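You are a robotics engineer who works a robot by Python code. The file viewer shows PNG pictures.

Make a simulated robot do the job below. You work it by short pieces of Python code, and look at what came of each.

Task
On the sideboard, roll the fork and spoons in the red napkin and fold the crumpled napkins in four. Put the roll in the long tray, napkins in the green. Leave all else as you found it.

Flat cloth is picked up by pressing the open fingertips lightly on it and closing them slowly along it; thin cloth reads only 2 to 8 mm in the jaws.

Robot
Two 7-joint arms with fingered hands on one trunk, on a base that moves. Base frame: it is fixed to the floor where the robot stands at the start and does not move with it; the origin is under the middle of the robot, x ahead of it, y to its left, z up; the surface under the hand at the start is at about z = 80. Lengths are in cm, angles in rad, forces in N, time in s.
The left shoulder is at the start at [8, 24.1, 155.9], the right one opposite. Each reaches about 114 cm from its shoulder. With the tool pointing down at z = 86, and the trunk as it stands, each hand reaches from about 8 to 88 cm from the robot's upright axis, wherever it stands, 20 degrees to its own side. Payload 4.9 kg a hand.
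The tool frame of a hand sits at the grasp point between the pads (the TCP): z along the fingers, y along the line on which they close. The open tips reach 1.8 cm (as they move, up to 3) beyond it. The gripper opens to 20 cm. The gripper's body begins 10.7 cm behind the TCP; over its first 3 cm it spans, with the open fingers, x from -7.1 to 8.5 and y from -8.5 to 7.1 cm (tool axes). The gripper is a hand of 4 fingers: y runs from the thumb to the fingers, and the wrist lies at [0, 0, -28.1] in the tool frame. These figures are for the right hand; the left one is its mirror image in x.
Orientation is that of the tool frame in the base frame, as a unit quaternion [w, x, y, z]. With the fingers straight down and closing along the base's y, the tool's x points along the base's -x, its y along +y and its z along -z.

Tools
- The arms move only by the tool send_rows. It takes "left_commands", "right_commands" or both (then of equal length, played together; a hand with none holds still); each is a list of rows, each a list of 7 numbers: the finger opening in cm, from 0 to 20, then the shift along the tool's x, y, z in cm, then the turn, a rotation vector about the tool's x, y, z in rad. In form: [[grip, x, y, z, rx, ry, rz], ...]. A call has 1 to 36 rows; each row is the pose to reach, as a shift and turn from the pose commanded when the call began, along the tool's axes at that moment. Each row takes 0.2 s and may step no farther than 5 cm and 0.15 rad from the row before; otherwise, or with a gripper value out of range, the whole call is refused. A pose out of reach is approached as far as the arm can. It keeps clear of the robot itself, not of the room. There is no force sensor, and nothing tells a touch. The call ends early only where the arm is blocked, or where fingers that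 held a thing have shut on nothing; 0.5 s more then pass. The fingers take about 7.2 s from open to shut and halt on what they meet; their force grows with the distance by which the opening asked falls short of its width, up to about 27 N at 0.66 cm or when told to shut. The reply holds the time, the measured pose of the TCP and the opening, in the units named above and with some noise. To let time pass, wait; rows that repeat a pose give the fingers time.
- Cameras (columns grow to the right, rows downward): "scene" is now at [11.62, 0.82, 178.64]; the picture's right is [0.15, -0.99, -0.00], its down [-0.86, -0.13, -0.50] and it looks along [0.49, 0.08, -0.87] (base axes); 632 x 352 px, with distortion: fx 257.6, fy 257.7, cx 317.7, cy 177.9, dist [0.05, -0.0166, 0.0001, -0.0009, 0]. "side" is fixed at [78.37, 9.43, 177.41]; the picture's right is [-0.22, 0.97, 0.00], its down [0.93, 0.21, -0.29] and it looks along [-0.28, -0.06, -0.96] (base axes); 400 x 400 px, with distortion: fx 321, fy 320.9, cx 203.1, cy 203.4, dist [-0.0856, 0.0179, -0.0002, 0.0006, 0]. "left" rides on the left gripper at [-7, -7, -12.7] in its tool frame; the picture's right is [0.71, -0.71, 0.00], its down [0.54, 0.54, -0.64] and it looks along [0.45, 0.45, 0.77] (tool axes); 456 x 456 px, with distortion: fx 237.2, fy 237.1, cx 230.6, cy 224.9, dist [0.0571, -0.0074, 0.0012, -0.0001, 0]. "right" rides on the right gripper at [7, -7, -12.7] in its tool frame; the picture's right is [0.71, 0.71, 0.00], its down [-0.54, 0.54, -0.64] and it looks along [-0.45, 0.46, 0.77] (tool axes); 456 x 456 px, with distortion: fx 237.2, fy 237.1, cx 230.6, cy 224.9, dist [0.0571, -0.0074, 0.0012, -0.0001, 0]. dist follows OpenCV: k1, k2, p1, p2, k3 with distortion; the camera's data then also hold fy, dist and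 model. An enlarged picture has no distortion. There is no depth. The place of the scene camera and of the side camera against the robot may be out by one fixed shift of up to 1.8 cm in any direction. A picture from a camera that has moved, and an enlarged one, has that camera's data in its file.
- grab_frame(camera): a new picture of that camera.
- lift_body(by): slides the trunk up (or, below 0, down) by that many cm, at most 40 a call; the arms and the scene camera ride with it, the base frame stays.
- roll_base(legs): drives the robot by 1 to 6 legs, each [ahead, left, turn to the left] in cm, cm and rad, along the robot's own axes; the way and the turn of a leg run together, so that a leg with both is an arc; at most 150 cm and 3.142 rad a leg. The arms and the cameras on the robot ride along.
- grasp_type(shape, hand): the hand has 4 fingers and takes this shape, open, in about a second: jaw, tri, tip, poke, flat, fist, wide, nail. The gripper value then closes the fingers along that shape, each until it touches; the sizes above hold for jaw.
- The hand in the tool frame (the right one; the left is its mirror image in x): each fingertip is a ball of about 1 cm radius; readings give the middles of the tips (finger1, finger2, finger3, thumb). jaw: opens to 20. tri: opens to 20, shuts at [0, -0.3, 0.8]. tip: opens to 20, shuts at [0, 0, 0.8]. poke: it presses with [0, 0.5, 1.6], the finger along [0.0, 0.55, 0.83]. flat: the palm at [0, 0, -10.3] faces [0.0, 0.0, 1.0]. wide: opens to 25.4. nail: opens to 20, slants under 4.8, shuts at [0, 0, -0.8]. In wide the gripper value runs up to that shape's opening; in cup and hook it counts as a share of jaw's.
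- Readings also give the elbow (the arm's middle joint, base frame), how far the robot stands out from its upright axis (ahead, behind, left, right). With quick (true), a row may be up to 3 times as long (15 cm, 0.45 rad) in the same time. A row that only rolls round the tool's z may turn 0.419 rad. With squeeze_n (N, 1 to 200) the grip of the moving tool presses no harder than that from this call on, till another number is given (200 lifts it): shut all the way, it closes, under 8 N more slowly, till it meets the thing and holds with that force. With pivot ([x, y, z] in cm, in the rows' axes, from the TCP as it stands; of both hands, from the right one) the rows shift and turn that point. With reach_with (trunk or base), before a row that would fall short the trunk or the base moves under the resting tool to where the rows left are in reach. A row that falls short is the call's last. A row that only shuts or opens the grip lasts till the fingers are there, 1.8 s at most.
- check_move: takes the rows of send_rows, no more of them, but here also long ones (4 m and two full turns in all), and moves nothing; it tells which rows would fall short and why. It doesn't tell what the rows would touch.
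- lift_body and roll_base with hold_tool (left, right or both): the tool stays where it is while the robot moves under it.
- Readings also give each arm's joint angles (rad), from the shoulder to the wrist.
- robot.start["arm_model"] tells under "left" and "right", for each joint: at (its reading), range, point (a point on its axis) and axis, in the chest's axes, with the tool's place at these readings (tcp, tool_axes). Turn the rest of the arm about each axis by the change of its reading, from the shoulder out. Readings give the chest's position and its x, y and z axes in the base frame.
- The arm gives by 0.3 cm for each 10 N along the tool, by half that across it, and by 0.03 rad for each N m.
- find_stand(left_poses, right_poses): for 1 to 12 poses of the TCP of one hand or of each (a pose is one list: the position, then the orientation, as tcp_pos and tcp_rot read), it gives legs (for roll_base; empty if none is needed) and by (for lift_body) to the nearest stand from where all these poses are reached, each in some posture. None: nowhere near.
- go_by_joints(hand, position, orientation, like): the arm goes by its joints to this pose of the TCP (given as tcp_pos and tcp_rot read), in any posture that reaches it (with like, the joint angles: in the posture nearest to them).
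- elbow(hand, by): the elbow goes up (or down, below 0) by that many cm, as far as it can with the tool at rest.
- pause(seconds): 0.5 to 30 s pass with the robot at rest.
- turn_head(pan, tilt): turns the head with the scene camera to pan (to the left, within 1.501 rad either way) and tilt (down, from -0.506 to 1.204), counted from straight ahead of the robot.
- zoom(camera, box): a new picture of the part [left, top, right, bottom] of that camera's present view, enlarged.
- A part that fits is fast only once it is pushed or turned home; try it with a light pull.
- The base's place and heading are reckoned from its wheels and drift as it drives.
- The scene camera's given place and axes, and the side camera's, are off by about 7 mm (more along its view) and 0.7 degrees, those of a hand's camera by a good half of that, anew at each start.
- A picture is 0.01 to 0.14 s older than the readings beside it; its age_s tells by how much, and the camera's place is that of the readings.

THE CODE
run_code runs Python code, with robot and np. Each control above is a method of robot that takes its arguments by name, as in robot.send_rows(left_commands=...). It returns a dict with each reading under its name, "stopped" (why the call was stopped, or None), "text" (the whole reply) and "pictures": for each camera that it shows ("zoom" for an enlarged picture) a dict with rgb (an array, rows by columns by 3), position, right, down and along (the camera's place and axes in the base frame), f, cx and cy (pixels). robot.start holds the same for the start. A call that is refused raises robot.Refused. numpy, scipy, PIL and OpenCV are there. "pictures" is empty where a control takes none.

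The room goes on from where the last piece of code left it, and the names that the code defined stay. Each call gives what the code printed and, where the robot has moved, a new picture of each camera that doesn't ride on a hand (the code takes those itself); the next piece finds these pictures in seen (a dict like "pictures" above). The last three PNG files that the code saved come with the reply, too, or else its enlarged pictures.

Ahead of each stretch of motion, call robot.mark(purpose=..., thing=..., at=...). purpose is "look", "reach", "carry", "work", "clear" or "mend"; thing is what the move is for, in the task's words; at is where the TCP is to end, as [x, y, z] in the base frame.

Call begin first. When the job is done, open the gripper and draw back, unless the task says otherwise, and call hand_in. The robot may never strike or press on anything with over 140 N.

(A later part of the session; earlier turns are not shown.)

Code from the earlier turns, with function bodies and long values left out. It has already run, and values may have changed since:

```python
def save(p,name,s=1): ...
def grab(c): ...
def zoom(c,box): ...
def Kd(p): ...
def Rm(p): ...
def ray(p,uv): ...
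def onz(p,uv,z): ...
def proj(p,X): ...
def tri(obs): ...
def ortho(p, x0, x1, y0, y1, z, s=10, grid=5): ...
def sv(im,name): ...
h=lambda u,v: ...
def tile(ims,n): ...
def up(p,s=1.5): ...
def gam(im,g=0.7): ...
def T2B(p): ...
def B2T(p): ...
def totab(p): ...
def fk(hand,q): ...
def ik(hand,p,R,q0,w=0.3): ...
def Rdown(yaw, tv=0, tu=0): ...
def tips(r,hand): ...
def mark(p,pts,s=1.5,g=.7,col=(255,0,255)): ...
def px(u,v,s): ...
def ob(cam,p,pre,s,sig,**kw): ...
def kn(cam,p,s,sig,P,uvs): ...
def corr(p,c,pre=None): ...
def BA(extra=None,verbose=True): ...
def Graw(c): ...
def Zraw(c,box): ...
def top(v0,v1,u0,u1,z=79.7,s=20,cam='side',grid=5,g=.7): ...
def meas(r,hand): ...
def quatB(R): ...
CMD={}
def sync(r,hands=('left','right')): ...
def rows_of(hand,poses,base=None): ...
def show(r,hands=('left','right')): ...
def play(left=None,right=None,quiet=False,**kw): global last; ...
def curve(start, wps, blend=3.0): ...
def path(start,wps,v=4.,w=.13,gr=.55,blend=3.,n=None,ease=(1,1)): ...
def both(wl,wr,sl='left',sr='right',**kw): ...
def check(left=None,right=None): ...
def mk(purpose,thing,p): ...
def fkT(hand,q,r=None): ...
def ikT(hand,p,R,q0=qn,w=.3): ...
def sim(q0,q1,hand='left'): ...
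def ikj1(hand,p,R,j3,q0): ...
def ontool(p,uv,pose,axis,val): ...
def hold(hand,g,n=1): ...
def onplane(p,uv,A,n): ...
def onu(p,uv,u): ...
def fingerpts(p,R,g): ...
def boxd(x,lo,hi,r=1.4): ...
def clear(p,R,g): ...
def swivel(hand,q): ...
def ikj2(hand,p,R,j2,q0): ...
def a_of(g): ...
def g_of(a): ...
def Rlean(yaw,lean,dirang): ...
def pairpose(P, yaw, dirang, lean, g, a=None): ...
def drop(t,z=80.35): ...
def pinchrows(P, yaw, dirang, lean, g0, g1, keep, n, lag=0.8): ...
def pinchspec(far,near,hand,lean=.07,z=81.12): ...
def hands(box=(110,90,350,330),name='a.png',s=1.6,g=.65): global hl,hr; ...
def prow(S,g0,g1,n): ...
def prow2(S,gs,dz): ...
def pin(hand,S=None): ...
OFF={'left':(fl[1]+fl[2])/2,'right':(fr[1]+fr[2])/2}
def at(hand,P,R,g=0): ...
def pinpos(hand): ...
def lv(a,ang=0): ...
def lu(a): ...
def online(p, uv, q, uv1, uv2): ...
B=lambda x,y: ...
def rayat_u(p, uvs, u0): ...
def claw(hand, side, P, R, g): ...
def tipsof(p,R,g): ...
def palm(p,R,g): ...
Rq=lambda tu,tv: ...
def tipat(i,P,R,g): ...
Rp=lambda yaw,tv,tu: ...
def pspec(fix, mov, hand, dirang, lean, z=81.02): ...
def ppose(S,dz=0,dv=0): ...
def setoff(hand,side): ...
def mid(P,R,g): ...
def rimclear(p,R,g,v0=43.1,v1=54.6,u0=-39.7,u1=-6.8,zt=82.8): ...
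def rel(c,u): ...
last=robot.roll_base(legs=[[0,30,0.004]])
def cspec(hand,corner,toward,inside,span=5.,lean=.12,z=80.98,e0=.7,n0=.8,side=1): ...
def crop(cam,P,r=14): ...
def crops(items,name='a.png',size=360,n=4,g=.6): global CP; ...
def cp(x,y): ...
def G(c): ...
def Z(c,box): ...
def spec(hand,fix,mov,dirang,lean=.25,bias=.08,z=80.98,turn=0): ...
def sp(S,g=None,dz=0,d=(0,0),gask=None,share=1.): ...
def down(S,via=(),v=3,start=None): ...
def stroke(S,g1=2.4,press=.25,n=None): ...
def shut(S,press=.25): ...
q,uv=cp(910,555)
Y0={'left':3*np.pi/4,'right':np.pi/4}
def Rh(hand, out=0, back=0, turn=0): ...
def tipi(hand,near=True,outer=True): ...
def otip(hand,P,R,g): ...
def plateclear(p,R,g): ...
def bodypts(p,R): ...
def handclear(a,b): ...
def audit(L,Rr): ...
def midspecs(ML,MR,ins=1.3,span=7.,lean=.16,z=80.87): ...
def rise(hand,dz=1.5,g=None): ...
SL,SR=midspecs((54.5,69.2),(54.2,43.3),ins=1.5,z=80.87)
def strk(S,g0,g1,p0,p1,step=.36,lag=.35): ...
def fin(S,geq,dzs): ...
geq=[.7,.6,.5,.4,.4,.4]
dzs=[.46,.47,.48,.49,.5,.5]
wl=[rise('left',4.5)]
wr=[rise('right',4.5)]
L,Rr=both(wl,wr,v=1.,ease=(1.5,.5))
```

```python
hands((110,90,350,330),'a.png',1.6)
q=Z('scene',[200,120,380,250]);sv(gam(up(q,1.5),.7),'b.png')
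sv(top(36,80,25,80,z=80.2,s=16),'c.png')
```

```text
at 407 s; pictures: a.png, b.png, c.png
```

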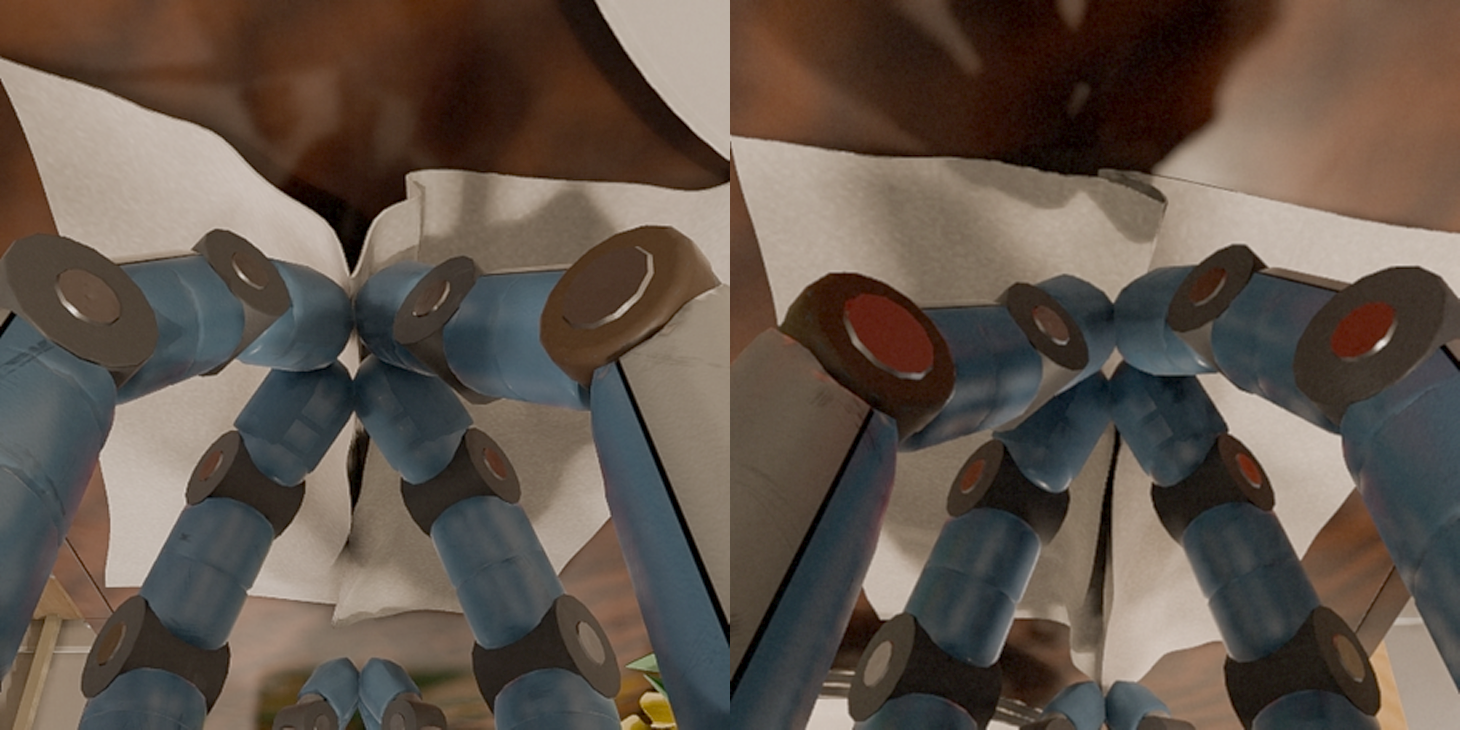

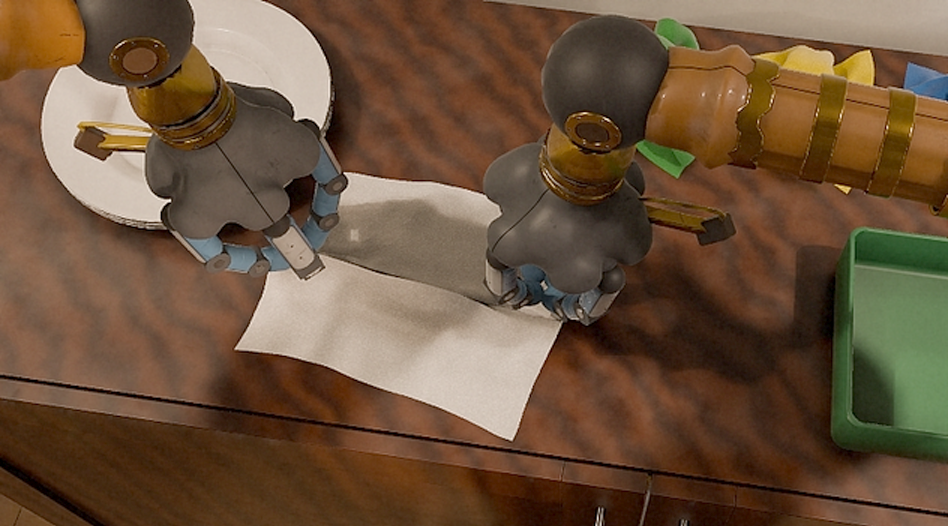

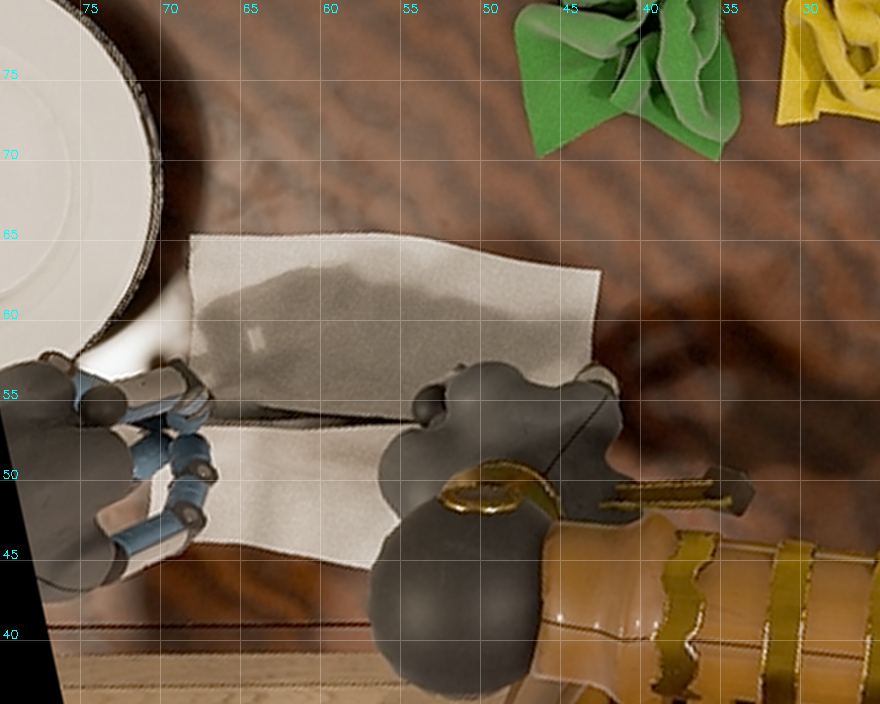

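```python
pL,RLn,_=CMD['left'];pR,RRn,_=CMD['right']
RRd=Rh('right',.2,.35);RLd=Rh('left',.12,.3)
wl=[(pL+[2.2,-.3,-3.0],RLn,0)]
wr=[otip('right',[61.5,44.2,84.5],RRd,2.0)]
L,Rr=both(wl,wr,v=2.)
mk('mend','white napkin: lay it down again',wl[-1][0])
play(L,Rr,quiet=True)
play(hold('left',3.4,2)+[(CMD['left'][0]+[0,0,.4],RLn,3.4),(CMD['left'][0]+[0,0,1.2],RLn,3.4)])
print(last['left_fingertips'])
hands((60,40,400,380),'a.png',1.6)
a=top(38,76,35,75,z=80.15,s=18,cam='scene');b=top(38,76,35,75,z=80.15,s=18)
sv(np.hstack([a,b]),'b.png')
```

```text
left t 411.0 pos [56.61 66.81 84.02] err [-0.05 -0.02  0.05] rerr [ 0.002 -0.001  0.   ] grip 3.35 q [1.129, 1.403, -2.192, 1.939, 1.251, -0.944, -1.456] elb [ 33.  98. 133.]
[[-2.67, -0.04, 0.85], [0.0, 2.63, 0.86], [2.7, -0.04, 0.84], [0.05, -2.68, 0.84]]
at 411 s; pictures: scene, side, a.png, b.png
```

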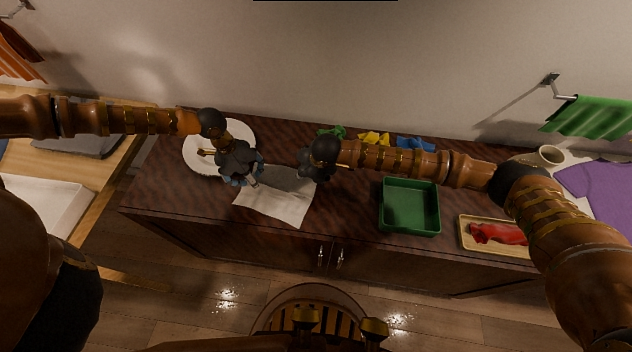

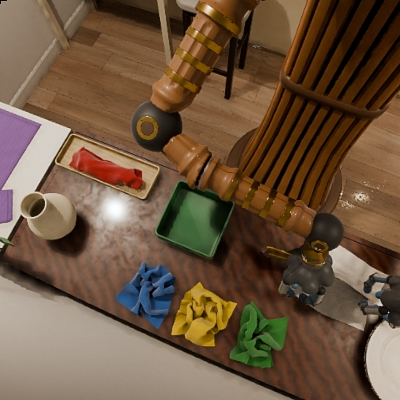

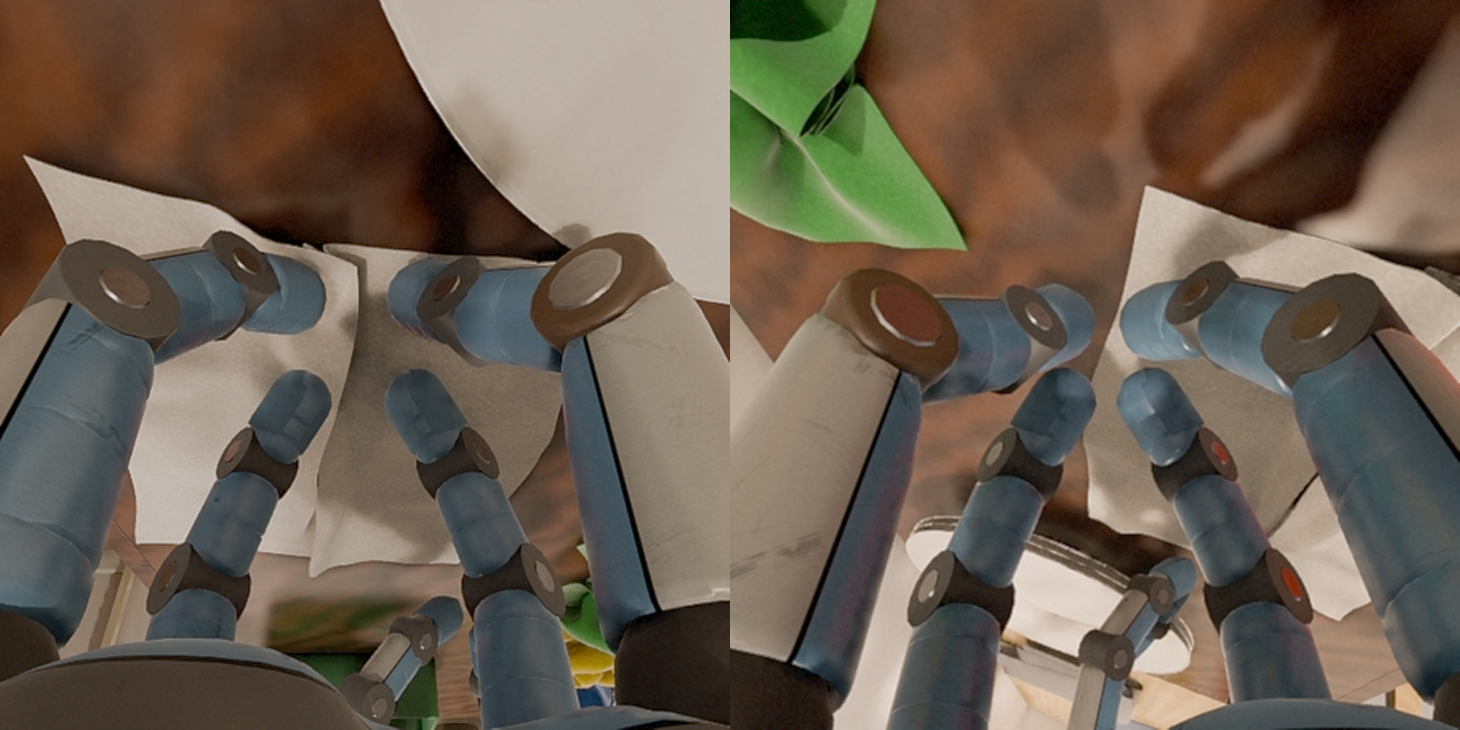

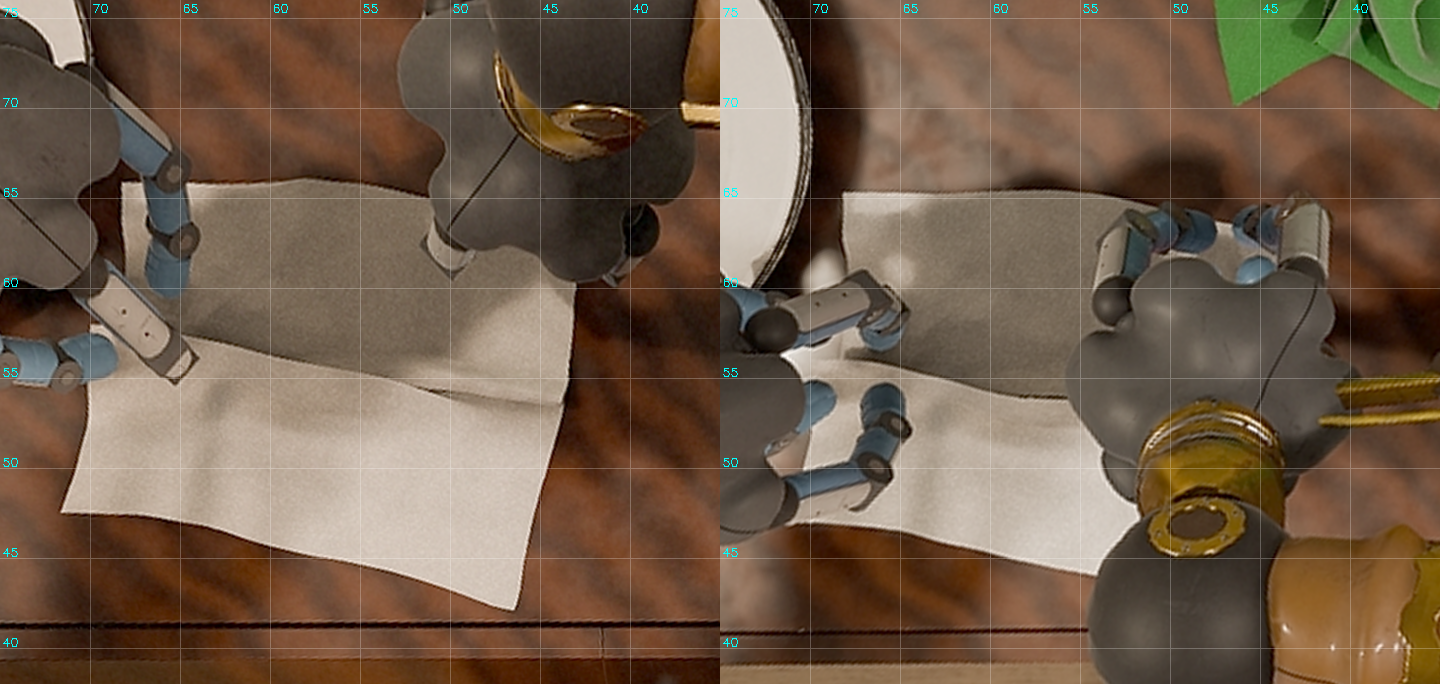

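```python
RLd=Rh('left',.2,.2);RRd=Rh('right',.2,.3);gL=3.4;gR=2.0
a0=np.array([48.4,70.1,80.75]);a1=np.array([42.2,67.3,80.75]);b0=np.array([62.1,44.0,80.75]);b1=np.array([65.9,43.8,80.75])
def touch(hand,P,R,g,h=1.8): return [otip(hand,P+[0,0,h],R,g),otip(hand,P+[0,0,.5],R,g),otip(hand,P,R,g)]
L,Rr=both(touch('left',a0,RLd,gL),touch('right',b0,RRd,gR),v=[3,1.2,.4],blend=1.)
L2,R2=both([otip('left',a1,RLd,gL)],[otip('right',b1,RRd,gR)],sl=L[-1],sr=Rr[-1],v=1.4)
audit(L+L2,Rr+R2);check(L+L2,Rr+R2)
mk('mend','white napkin: draw the pleat out',L2[-1][0])
play(L+L2,Rr+R2)
a=top(38,76,35,75,z=80.15,s=18,cam='scene');b=top(38,76,35,75,z=80.15,s=18)
sv(np.hstack([a,b]),'b.png')
```

```text
n 14 plate 2.41 hands 11.46 green tray L/R 40.19 17.93 lowest 79.75 79.75
every row is in reach
left fingertips at the last pose, as now bent (base frame): [[52.9, 59.2, 80.7], [52.1, 55.5, 81.5], [55.8, 54.9, 82.2], [56.6, 58.6, 81.5]]
right fingertips at the last pose, as now bent (base frame): [[72.4, 32.1, 80.8], [72.7, 34.7, 81.3], [75.2, 34.3, 82.1], [75.0, 31.6, 81.6]]
left t 414.1 pos [43.91 65.52 82.47] err [ 0.07 -0.07  0.2 ] rerr [ 0.004 -0.006 -0.004] grip 3.39 q [1.47, 1.309, -2.419, 2.265, 0.658, -0.901, -1.246] elb [ 18. 102. 128.]
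right t 414.1 pos [66.83 45.08 82.38] err [-0.11  0.06  0.19] rerr [-0.001  0.001 -0.003] grip 1.91 q [0.431, 0.979, -1.813, 1.665, 0.684, -1.169, -0.948] elb [ 47.   0. 117.]
at 414 s; pictures: scene, side, b.png
```

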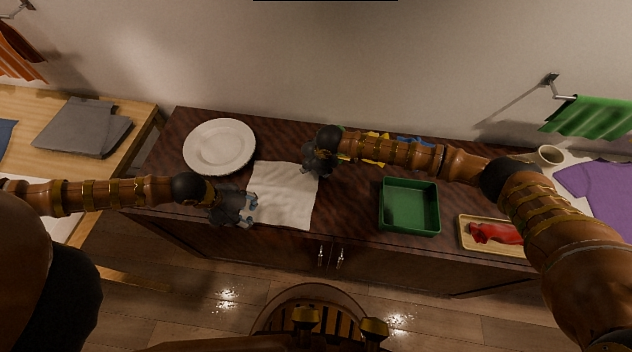

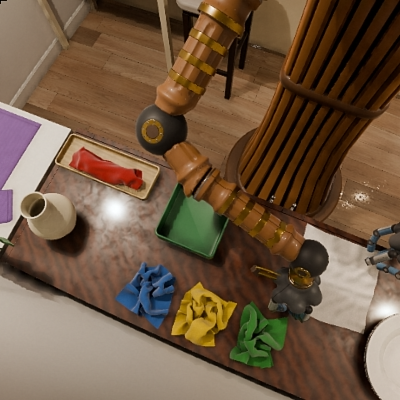

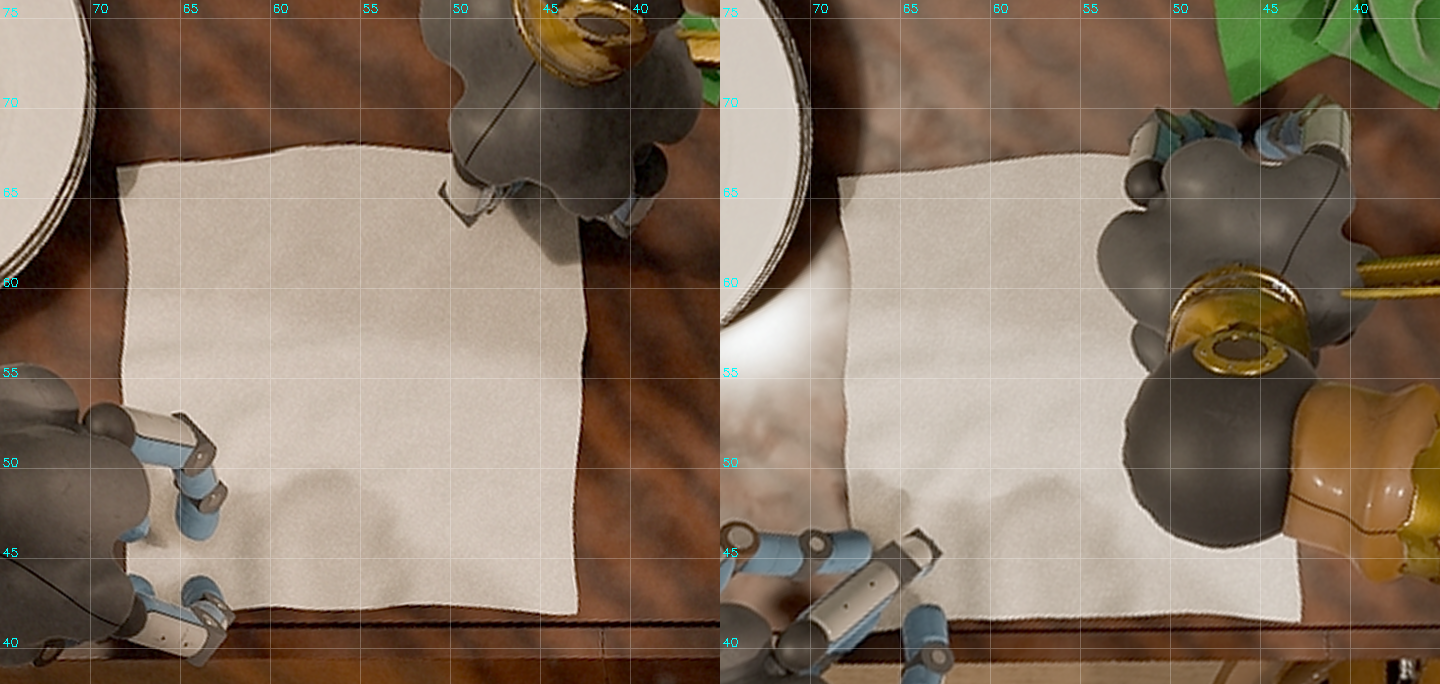

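```python
SL,SR=midspecs((53.7,68.2),(54.5,42.7),ins=1.5,span=5.6,lean=.11,z=80.87)
def go_specs(SL,SR):
    wl=[rise('left',1.0),rise('left',2.2),sp(SL,dz=2.2),sp(SL,dz=.7)]
    wr=[rise('right',1.0),rise('right',2.2),sp(SR,dz=2.2),sp(SR,dz=.7)]
    return both(wl,wr,v=[1.,2,3.2,1.2],blend=1.)
L,Rr=go_specs(SL,SR)
audit(L,Rr)
mk('reach','white napkin: middles of its side edges',sp(SL)[0])
play(L,Rr)
print(tips(last,'left').round(2));print(tips(last,'right').round(2))
def views(v0=38,v1=72,u0=35,u1=75,name='a.png',z=80.15,s=18):
    sv(np.hstack([top(v0,v1,u0,u1,z=z,s=s,cam='scene'),top(v0,v1,u0,u1,z=z,s=s)]),name)
views()
a=top(46,62,36,50,z=80.15,s=30,cam='right',grid=2);b=top(46,62,60,74,z=80.15,s=30,cam='left',grid=2)
sv(np.hstack([b,a]),'b.png')
```

```text
n 12 plate 4.38 hands 4.27 green tray L/R 37.45 17.93 lowest 79.9 80.0
left t 416.8 pos [53.84 64.   82.72] err [ 0.01 -0.01  0.05] rerr [ 0.002 -0.002 -0.001] grip 5.81 q [1.129, 1.323, -2.197, 2.009, 1.089, -1.051, -1.279] elb [ 32.  97. 130.]
right t 416.8 pos [54.34 46.88 82.66] err [-0.03 -0.02 -0.01] rerr [-0.002  0.002 -0.002] grip 5.93 q [0.361, 0.953, -1.784, 1.735, 0.937, -1.386, -0.911] elb [ 47.   3. 116.]
[[50.93 66.6  81.73]
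 [51.14 61.08 82.28]
 [56.72 61.27 82.22]
 [56.52 66.76 81.6 ]]
[[51.64 44.13 81.61]
 [51.55 49.6  82.19]
 [57.04 49.84 82.13]
 [57.19 44.28 81.5 ]]
at 417 s; pictures: scene, side, a.png, b.png
```

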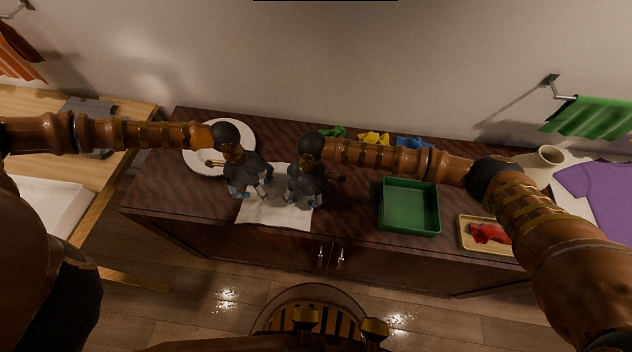

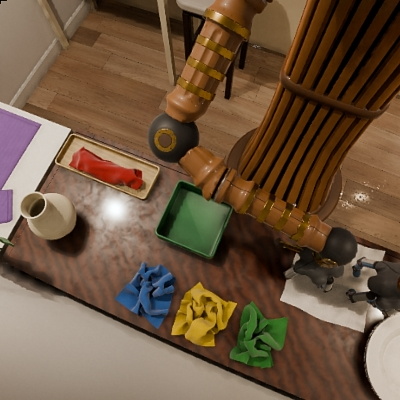

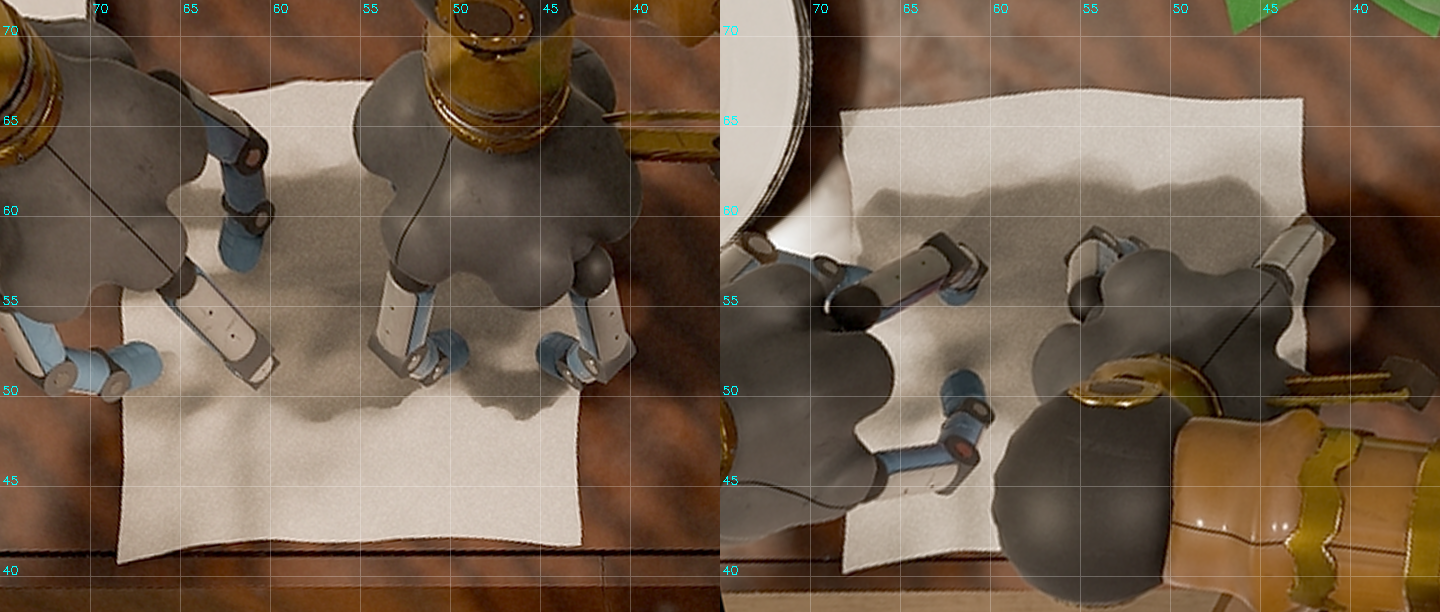

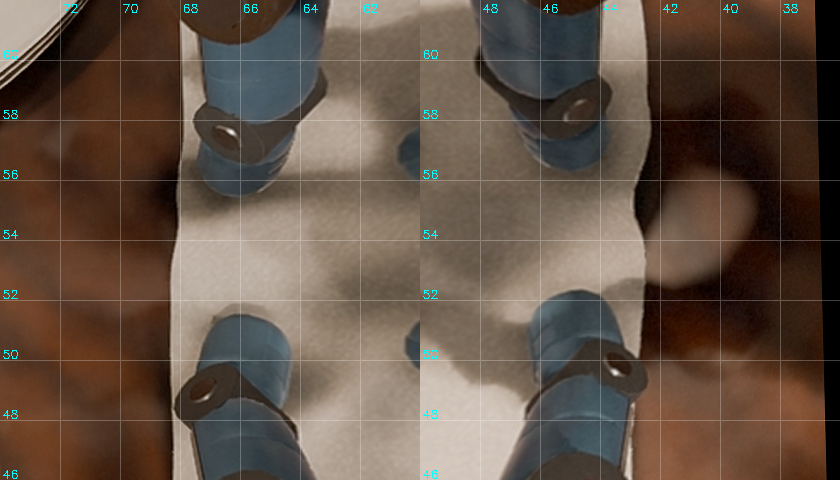

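```python
SL,SR=midspecs((53.35,68.3),(54.2,42.6),ins=1.5,span=5.6,lean=.11,z=80.87)
L,Rr=both([sp(SL,dz=.45),sp(SL)],[sp(SR,dz=.45),sp(SR)],v=[.8,.3],blend=.2,ease=(.5,.5))
play(L,Rr,quiet=True)
g0=SL['g'];geq=np.r_[g0-.3,g0-.9,np.linspace(g0-1.4,g0-2.4,9)];dzs=np.r_[.08,.18,[.22]*9]
play(fin(SL,geq,dzs),fin(SR,geq,dzs),squeeze_n=4)
print(tips(last,'left').round(2));print(tips(last,'right').round(2));print(last['left_fingertips'],last['right_fingertips'],geq[-1])
hands((130,100,330,340),'a.png',1.6)
```

```text
left t 420.2 pos [53.3  65.04 82.36] err [-0.16  0.09  0.7 ] rerr [ 0.004 -0.002 -0.002] grip 0.0 q [1.147, 1.325, -2.21, 2.002, 1.087, -1.038, -1.3] elb [ 32.  98. 130.]
right t 420.2 pos [54.08 46.07 82.15] err [-0.01  0.12  0.49] rerr [ 0.006 -0.003 -0.001] grip 0.2 q [0.387, 0.944, -1.803, 1.742, 0.925, -1.372, -0.922] elb [ 46.   2. 116.]
[[52.64 65.51 81.23]
 [52.64 63.95 81.16]
 [54.16 64.23 81.14]
 [54.26 65.89 81.34]]
[[53.34 45.31 81.3 ]
 [53.05 46.79 81.24]
 [54.86 46.72 81.17]
 [55.15 45.22 81.27]]
[[-0.89, 0.03, 1.07], [0.17, 1.15, 1.3], [1.08, -0.09, 1.3], [0.04, -1.35, 0.93]] [[1.13, -0.04, 0.76], [0.26, 1.17, 0.99], [-0.92, -0.2, 1.05], [-0.04, -1.43, 0.77]] 3.5195959492893327
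at 421 s; pictures: scene, side, a.png
```

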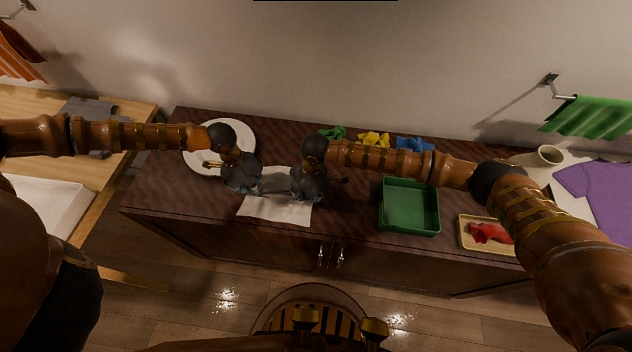

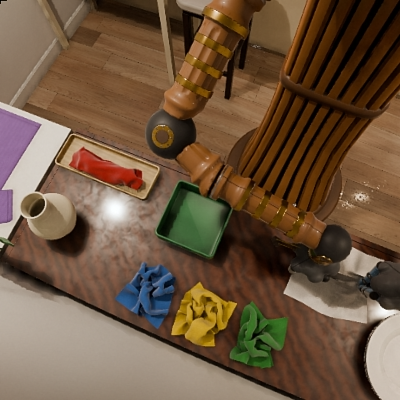

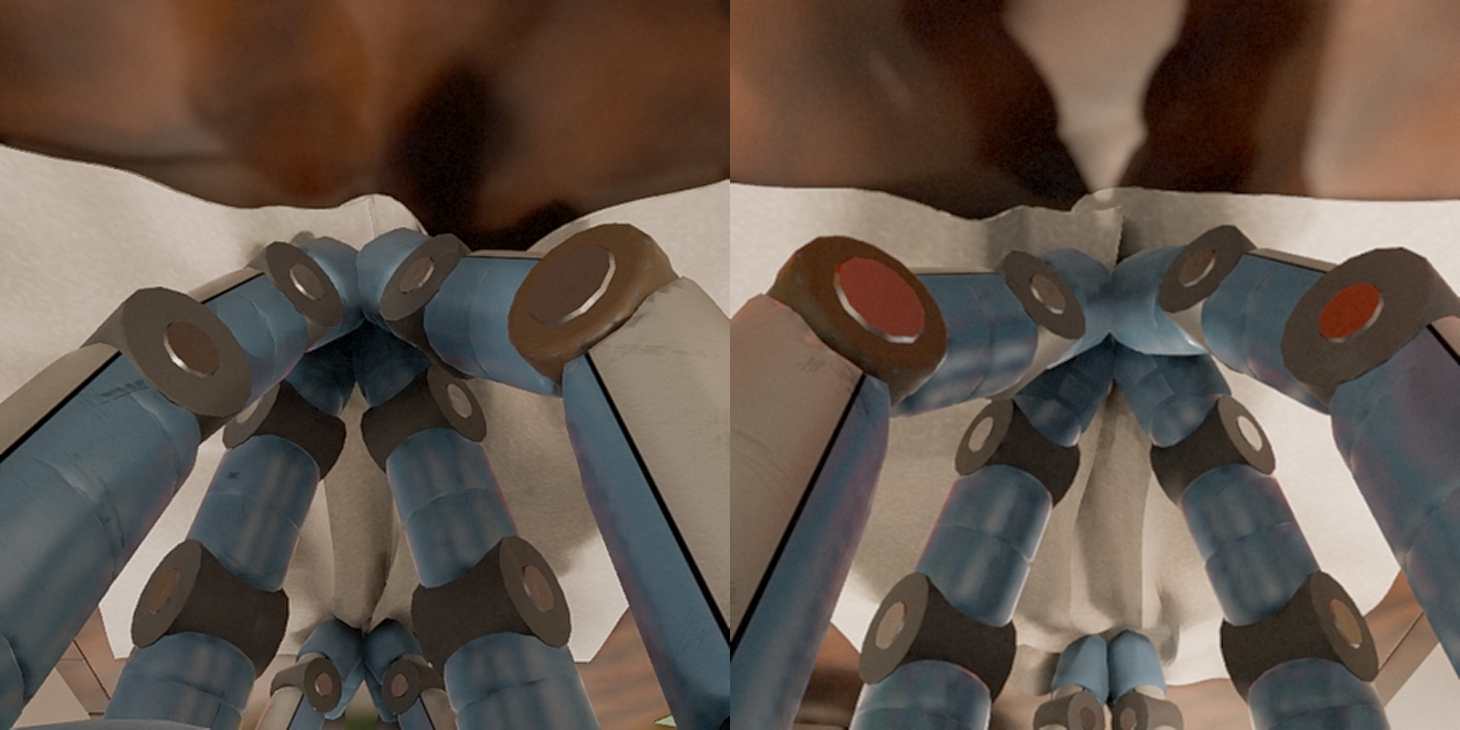

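```python
wl=[rise('left',3.2)];wr=[rise('right',3.2)]
L,Rr=both(wl,wr,v=.7,ease=(1.5,.5))
mk('work','white napkin: lift the fold line',wl[-1][0])
try: play(L,Rr,squeeze_n=8)
except RuntimeError as e: print(e)
print(last['left_fingertips'],last['right_fingertips'])
hands((130,100,330,340),'a.png',1.6)
q=Z('scene',[200,120,380,250]);sv(gam(up(q,1.5),.7),'b.png')
```

```text
left t 422.7 pos [53.43 64.96 84.91] err [-0.03  0.01  0.05] rerr [ 0.001 -0.004 -0.002] grip 0.0 q [1.157, 1.36, -2.18, 2.053, 1.114, -1.063, -1.286] elb [ 32.  98. 131.]
right t 422.7 pos [54.13 45.96 84.86] err [0.04 0.01 0.  ] rerr [-0.002  0.002 -0.003] grip 0.16 q [0.391, 0.969, -1.775, 1.792, 0.949, -1.422, -0.899] elb [ 47.   2. 117.]
[[-0.83, -0.02, 0.89], [0.13, 1.26, 1.15], [0.99, 0.05, 0.99], [0.04, -1.43, 0.76]] [[1.06, -0.08, 0.69], [0.26, 1.17, 0.99], [-1.12, -0.16, 0.93], [0.0, -1.11, 0.74]]
at 423 s; pictures: scene, side, a.png, b.png
```

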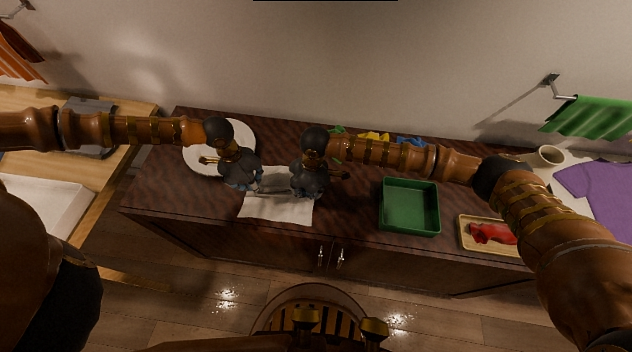

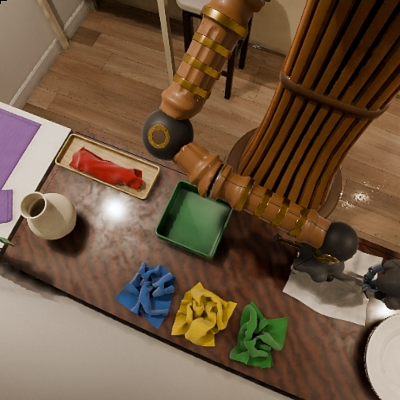

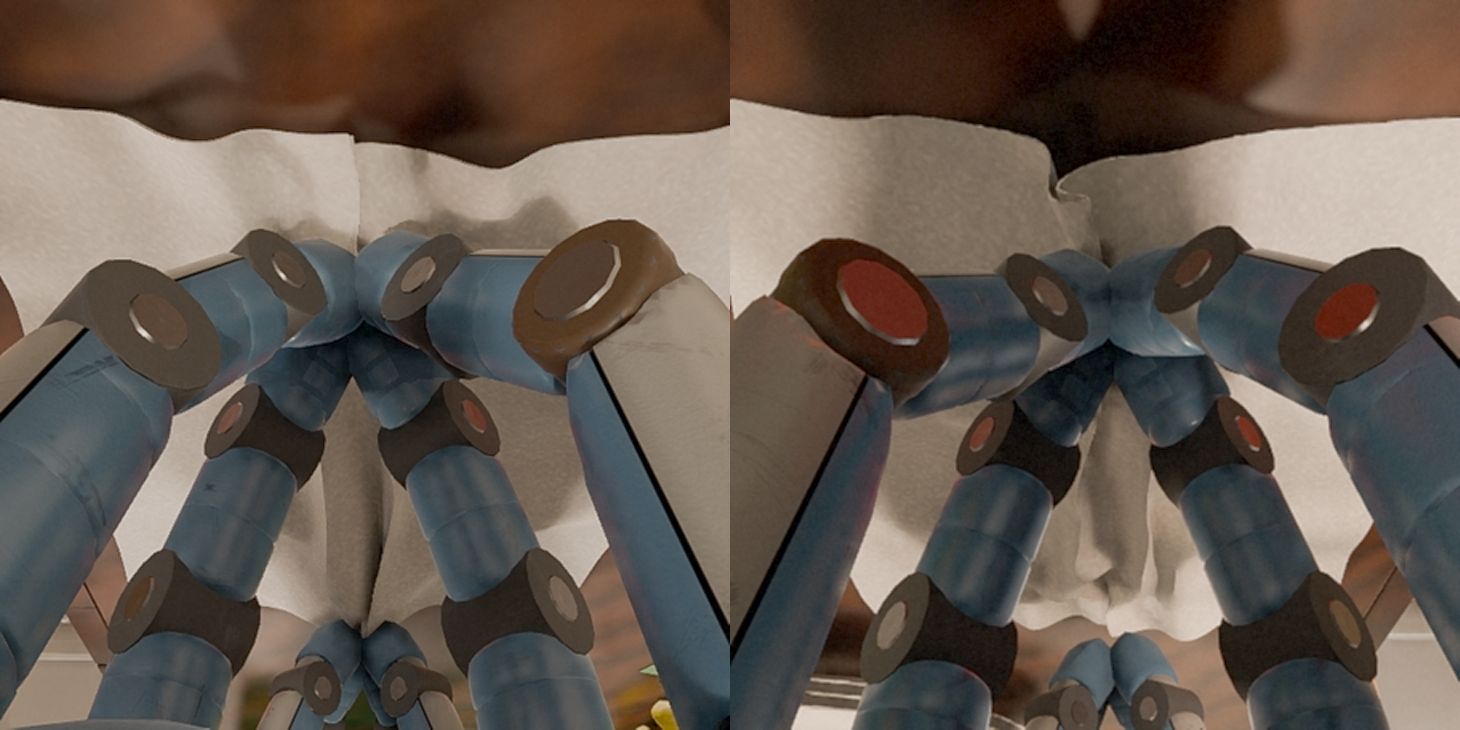

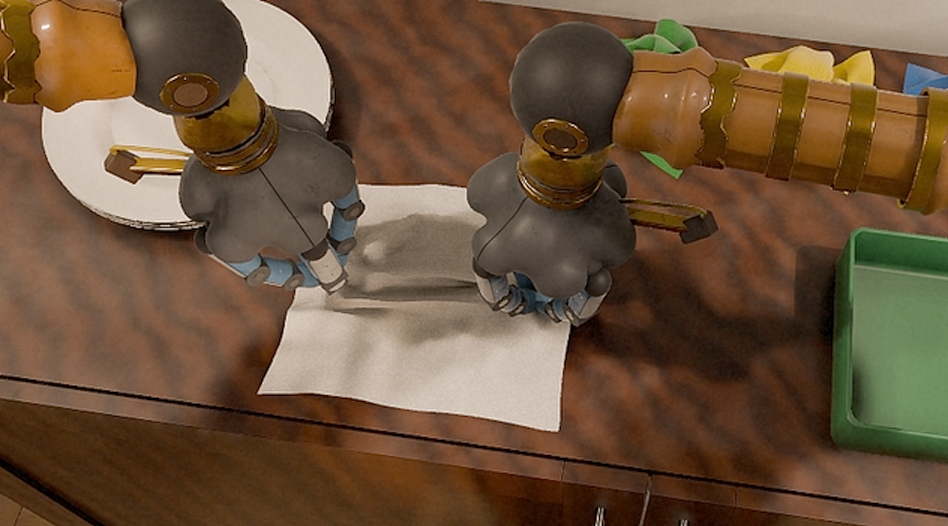

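```python
views(38,72,38,75)
b=top(40,68,56,74,z=80.2,s=28,cam='left',grid=2)
q=Z('right',[190,270,270,340]);c=gam(up(q,784/np.asarray(q['rgb']).shape[0]),.65)
sv(np.hstack([b,c[:784]]),'b.png')
print(tips(last,'right').round(2))
```

```text
[[53.46 45.21 84.09]
 [53.1  46.68 83.95]
 [55.01 46.76 84.01]
 [54.93 45.28 84.04]]
at 423 s; pictures: a.png, b.png
```

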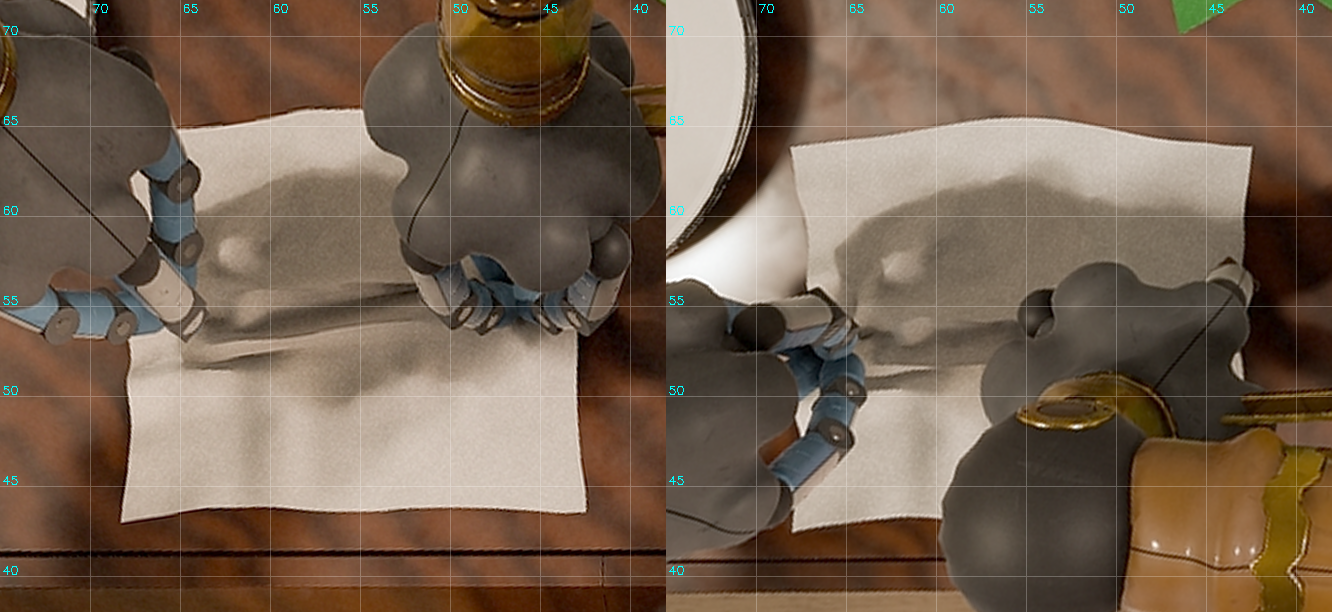

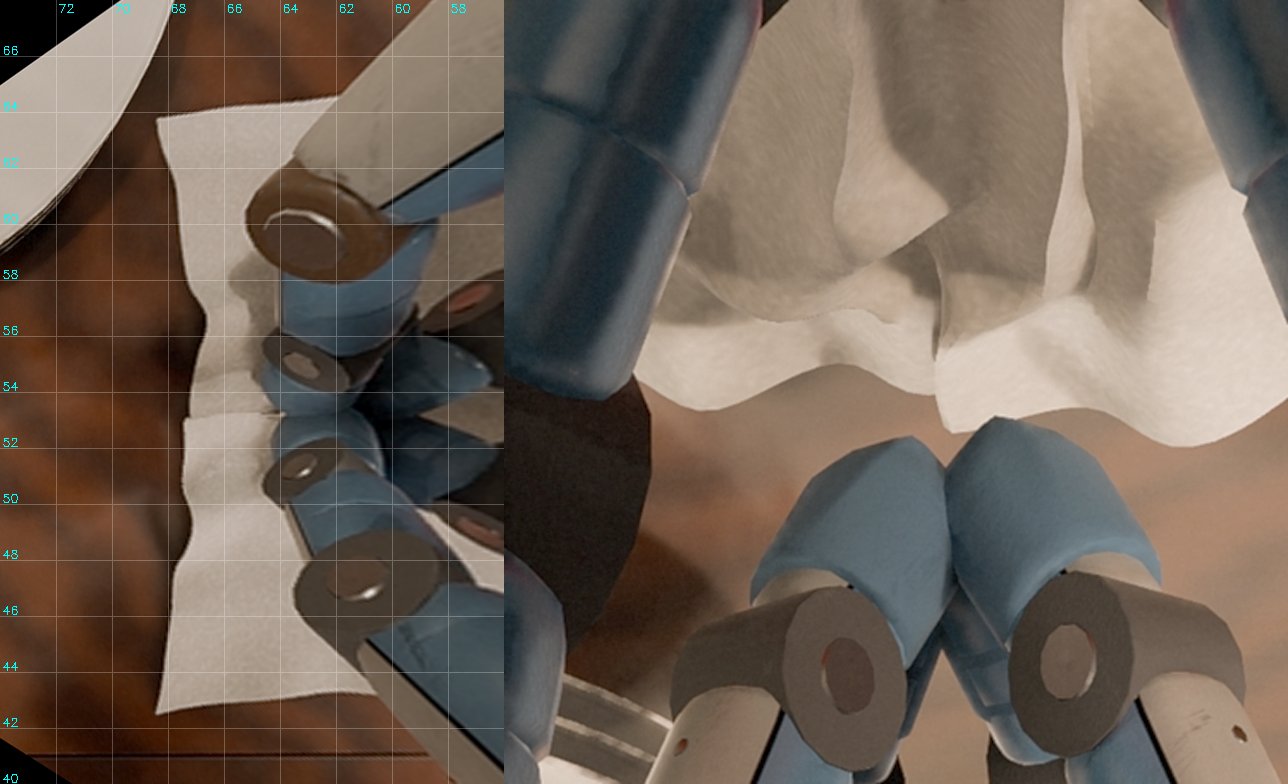

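```python
SL=dict(hand='left',P=np.array([53.2,66.2,80.9]),yaw=Y0['left']+.03,dirang=np.pi/2+.03,lean=.28,g=g_of(2.35),keep=np.zeros(3),Rt=np.eye(3))
L=path('left',[sp(SL,dz=2.2),sp(SL,dz=.5),sp(SL)],v=[2,1.2,.35],blend=.5)
OFF['right']=np.array(last['right_fingertips']).mean(0);P0=pinpos('right');print(P0)
pin=np.array([53.2,66.2,81.]);Lr=np.linalg.norm(P0-pin)+.2
def arc(h): 
    d=np.sqrt(Lr**2-h**2);return np.array([53.2+.9*d/20,66.2-d,81+h])
RR2=Rh('right',.3,0,.03)
wr=[at('right',arc(h),slerp_,0) for h,slerp_ in[(7,Rh('right',.17,0,.03)),(10,Rh('right',.24,0,.03)),(12.5,RR2)]]
Rr=path('right',wr,v=1.6,blend=1)
audit(L+[L[-1]]*len(Rr),hold('right',0,len(L))+Rr)
mk('mend','white napkin: pin the left end of the fold line',sp(SL)[0])
play(L)
mk('work','white napkin: raise the fold line',wr[-1][0])
play(None,Rr)
print(tips(last,'left').round(2))
hands((100,70,360,360),'a.png',1.6)
q=Z('scene',[200,110,380,240]);sv(gam(up(q,1.5),.7),'b.png')
```

```text
[54.08483595 45.97506251 84.01958154]
n 23 plate 4.21 hands 7.69 green tray L/R 38.81 19.67 lowest 79.9 82.99
left t 425.8 pos [53.3  64.19 82.53] err [0.04 0.03 0.21] rerr [ 0.003 -0.007 -0.002] grip 4.76 q [1.241, 1.302, -2.199, 1.981, 1.211, -0.916, -1.485] elb [ 28.  99. 129.]
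right t 428.0 pos [53.91 49.53 94.37] err [-0.04 -0.02  0.05] rerr [ 0.003 -0.004 -0.   ] grip 0.16 q [0.436, 0.991, -1.658, 1.943, 1.021, -1.398, -0.883] elb [ 47.   0. 118.]
[[50.82 66.14 81.17]
 [51.08 61.73 82.44]
 [55.65 61.8  82.48]
 [55.52 66.23 81.17]]
at 429 s; pictures: scene, side, a.png, b.png
```

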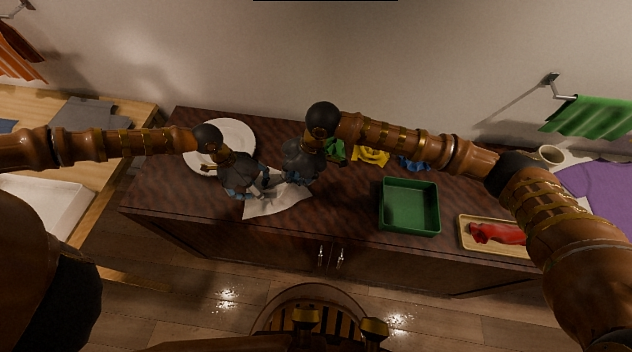

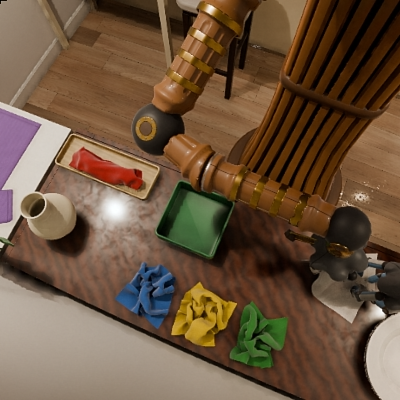

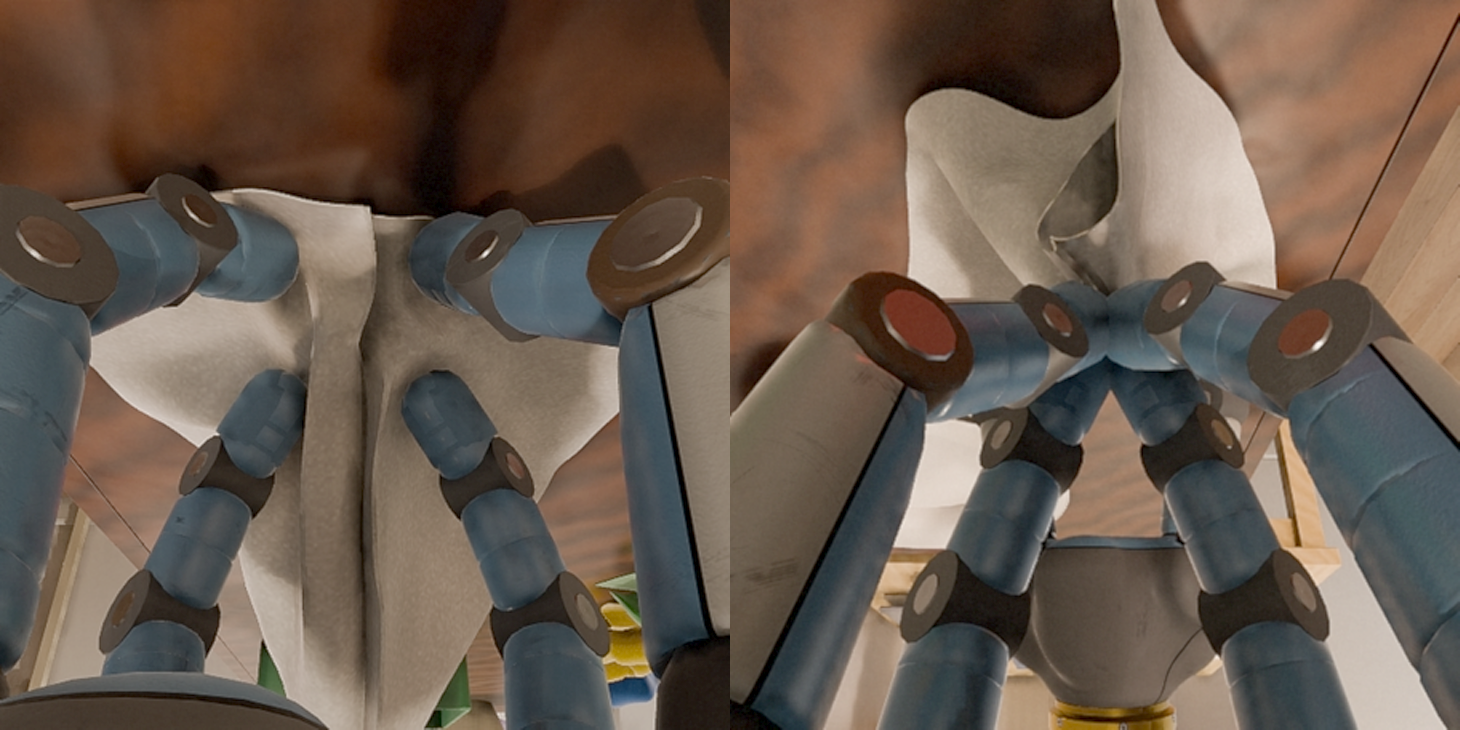

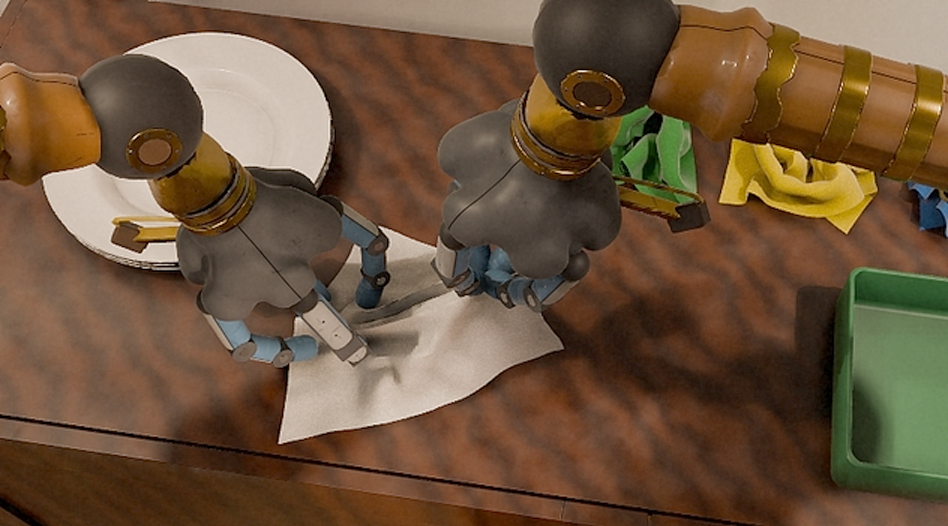

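```python
RLp=Rh('left',.08,0,.03)
wl=[mid([53.1,62.6,81.65],RLp,SL['g'])]
L=path('left',[sp(SL,dz=.5)]+wl,v=[.6,1.],w=.1,blend=.3)
mk('reach','white napkin: grip the raised fold line',wl[-1][0])
play(L)
print(tips(last,'left').round(2))
hands((100,70,360,360),'a.png',1.6)
crops([('scene',[53.1,60.5,83],14),('side',[53.1,60.5,83],20)],'b.png',size=600,n=2)
```

```text
left t 430.5 pos [53.11 62.69 82.45] err [0.01 0.02 0.  ] rerr [ 0.001 -0.003 -0.001] grip 4.76 q [1.105, 1.304, -2.199, 2.03, 1.04, -1.094, -1.218] elb [ 33.  97. 129.]
[[50.74 64.92 81.46]
 [50.93 60.33 81.85]
 [55.5  60.41 81.87]
 [55.35 65.01 81.46]]
at 431 s; pictures: scene, side, a.png, b.png
```

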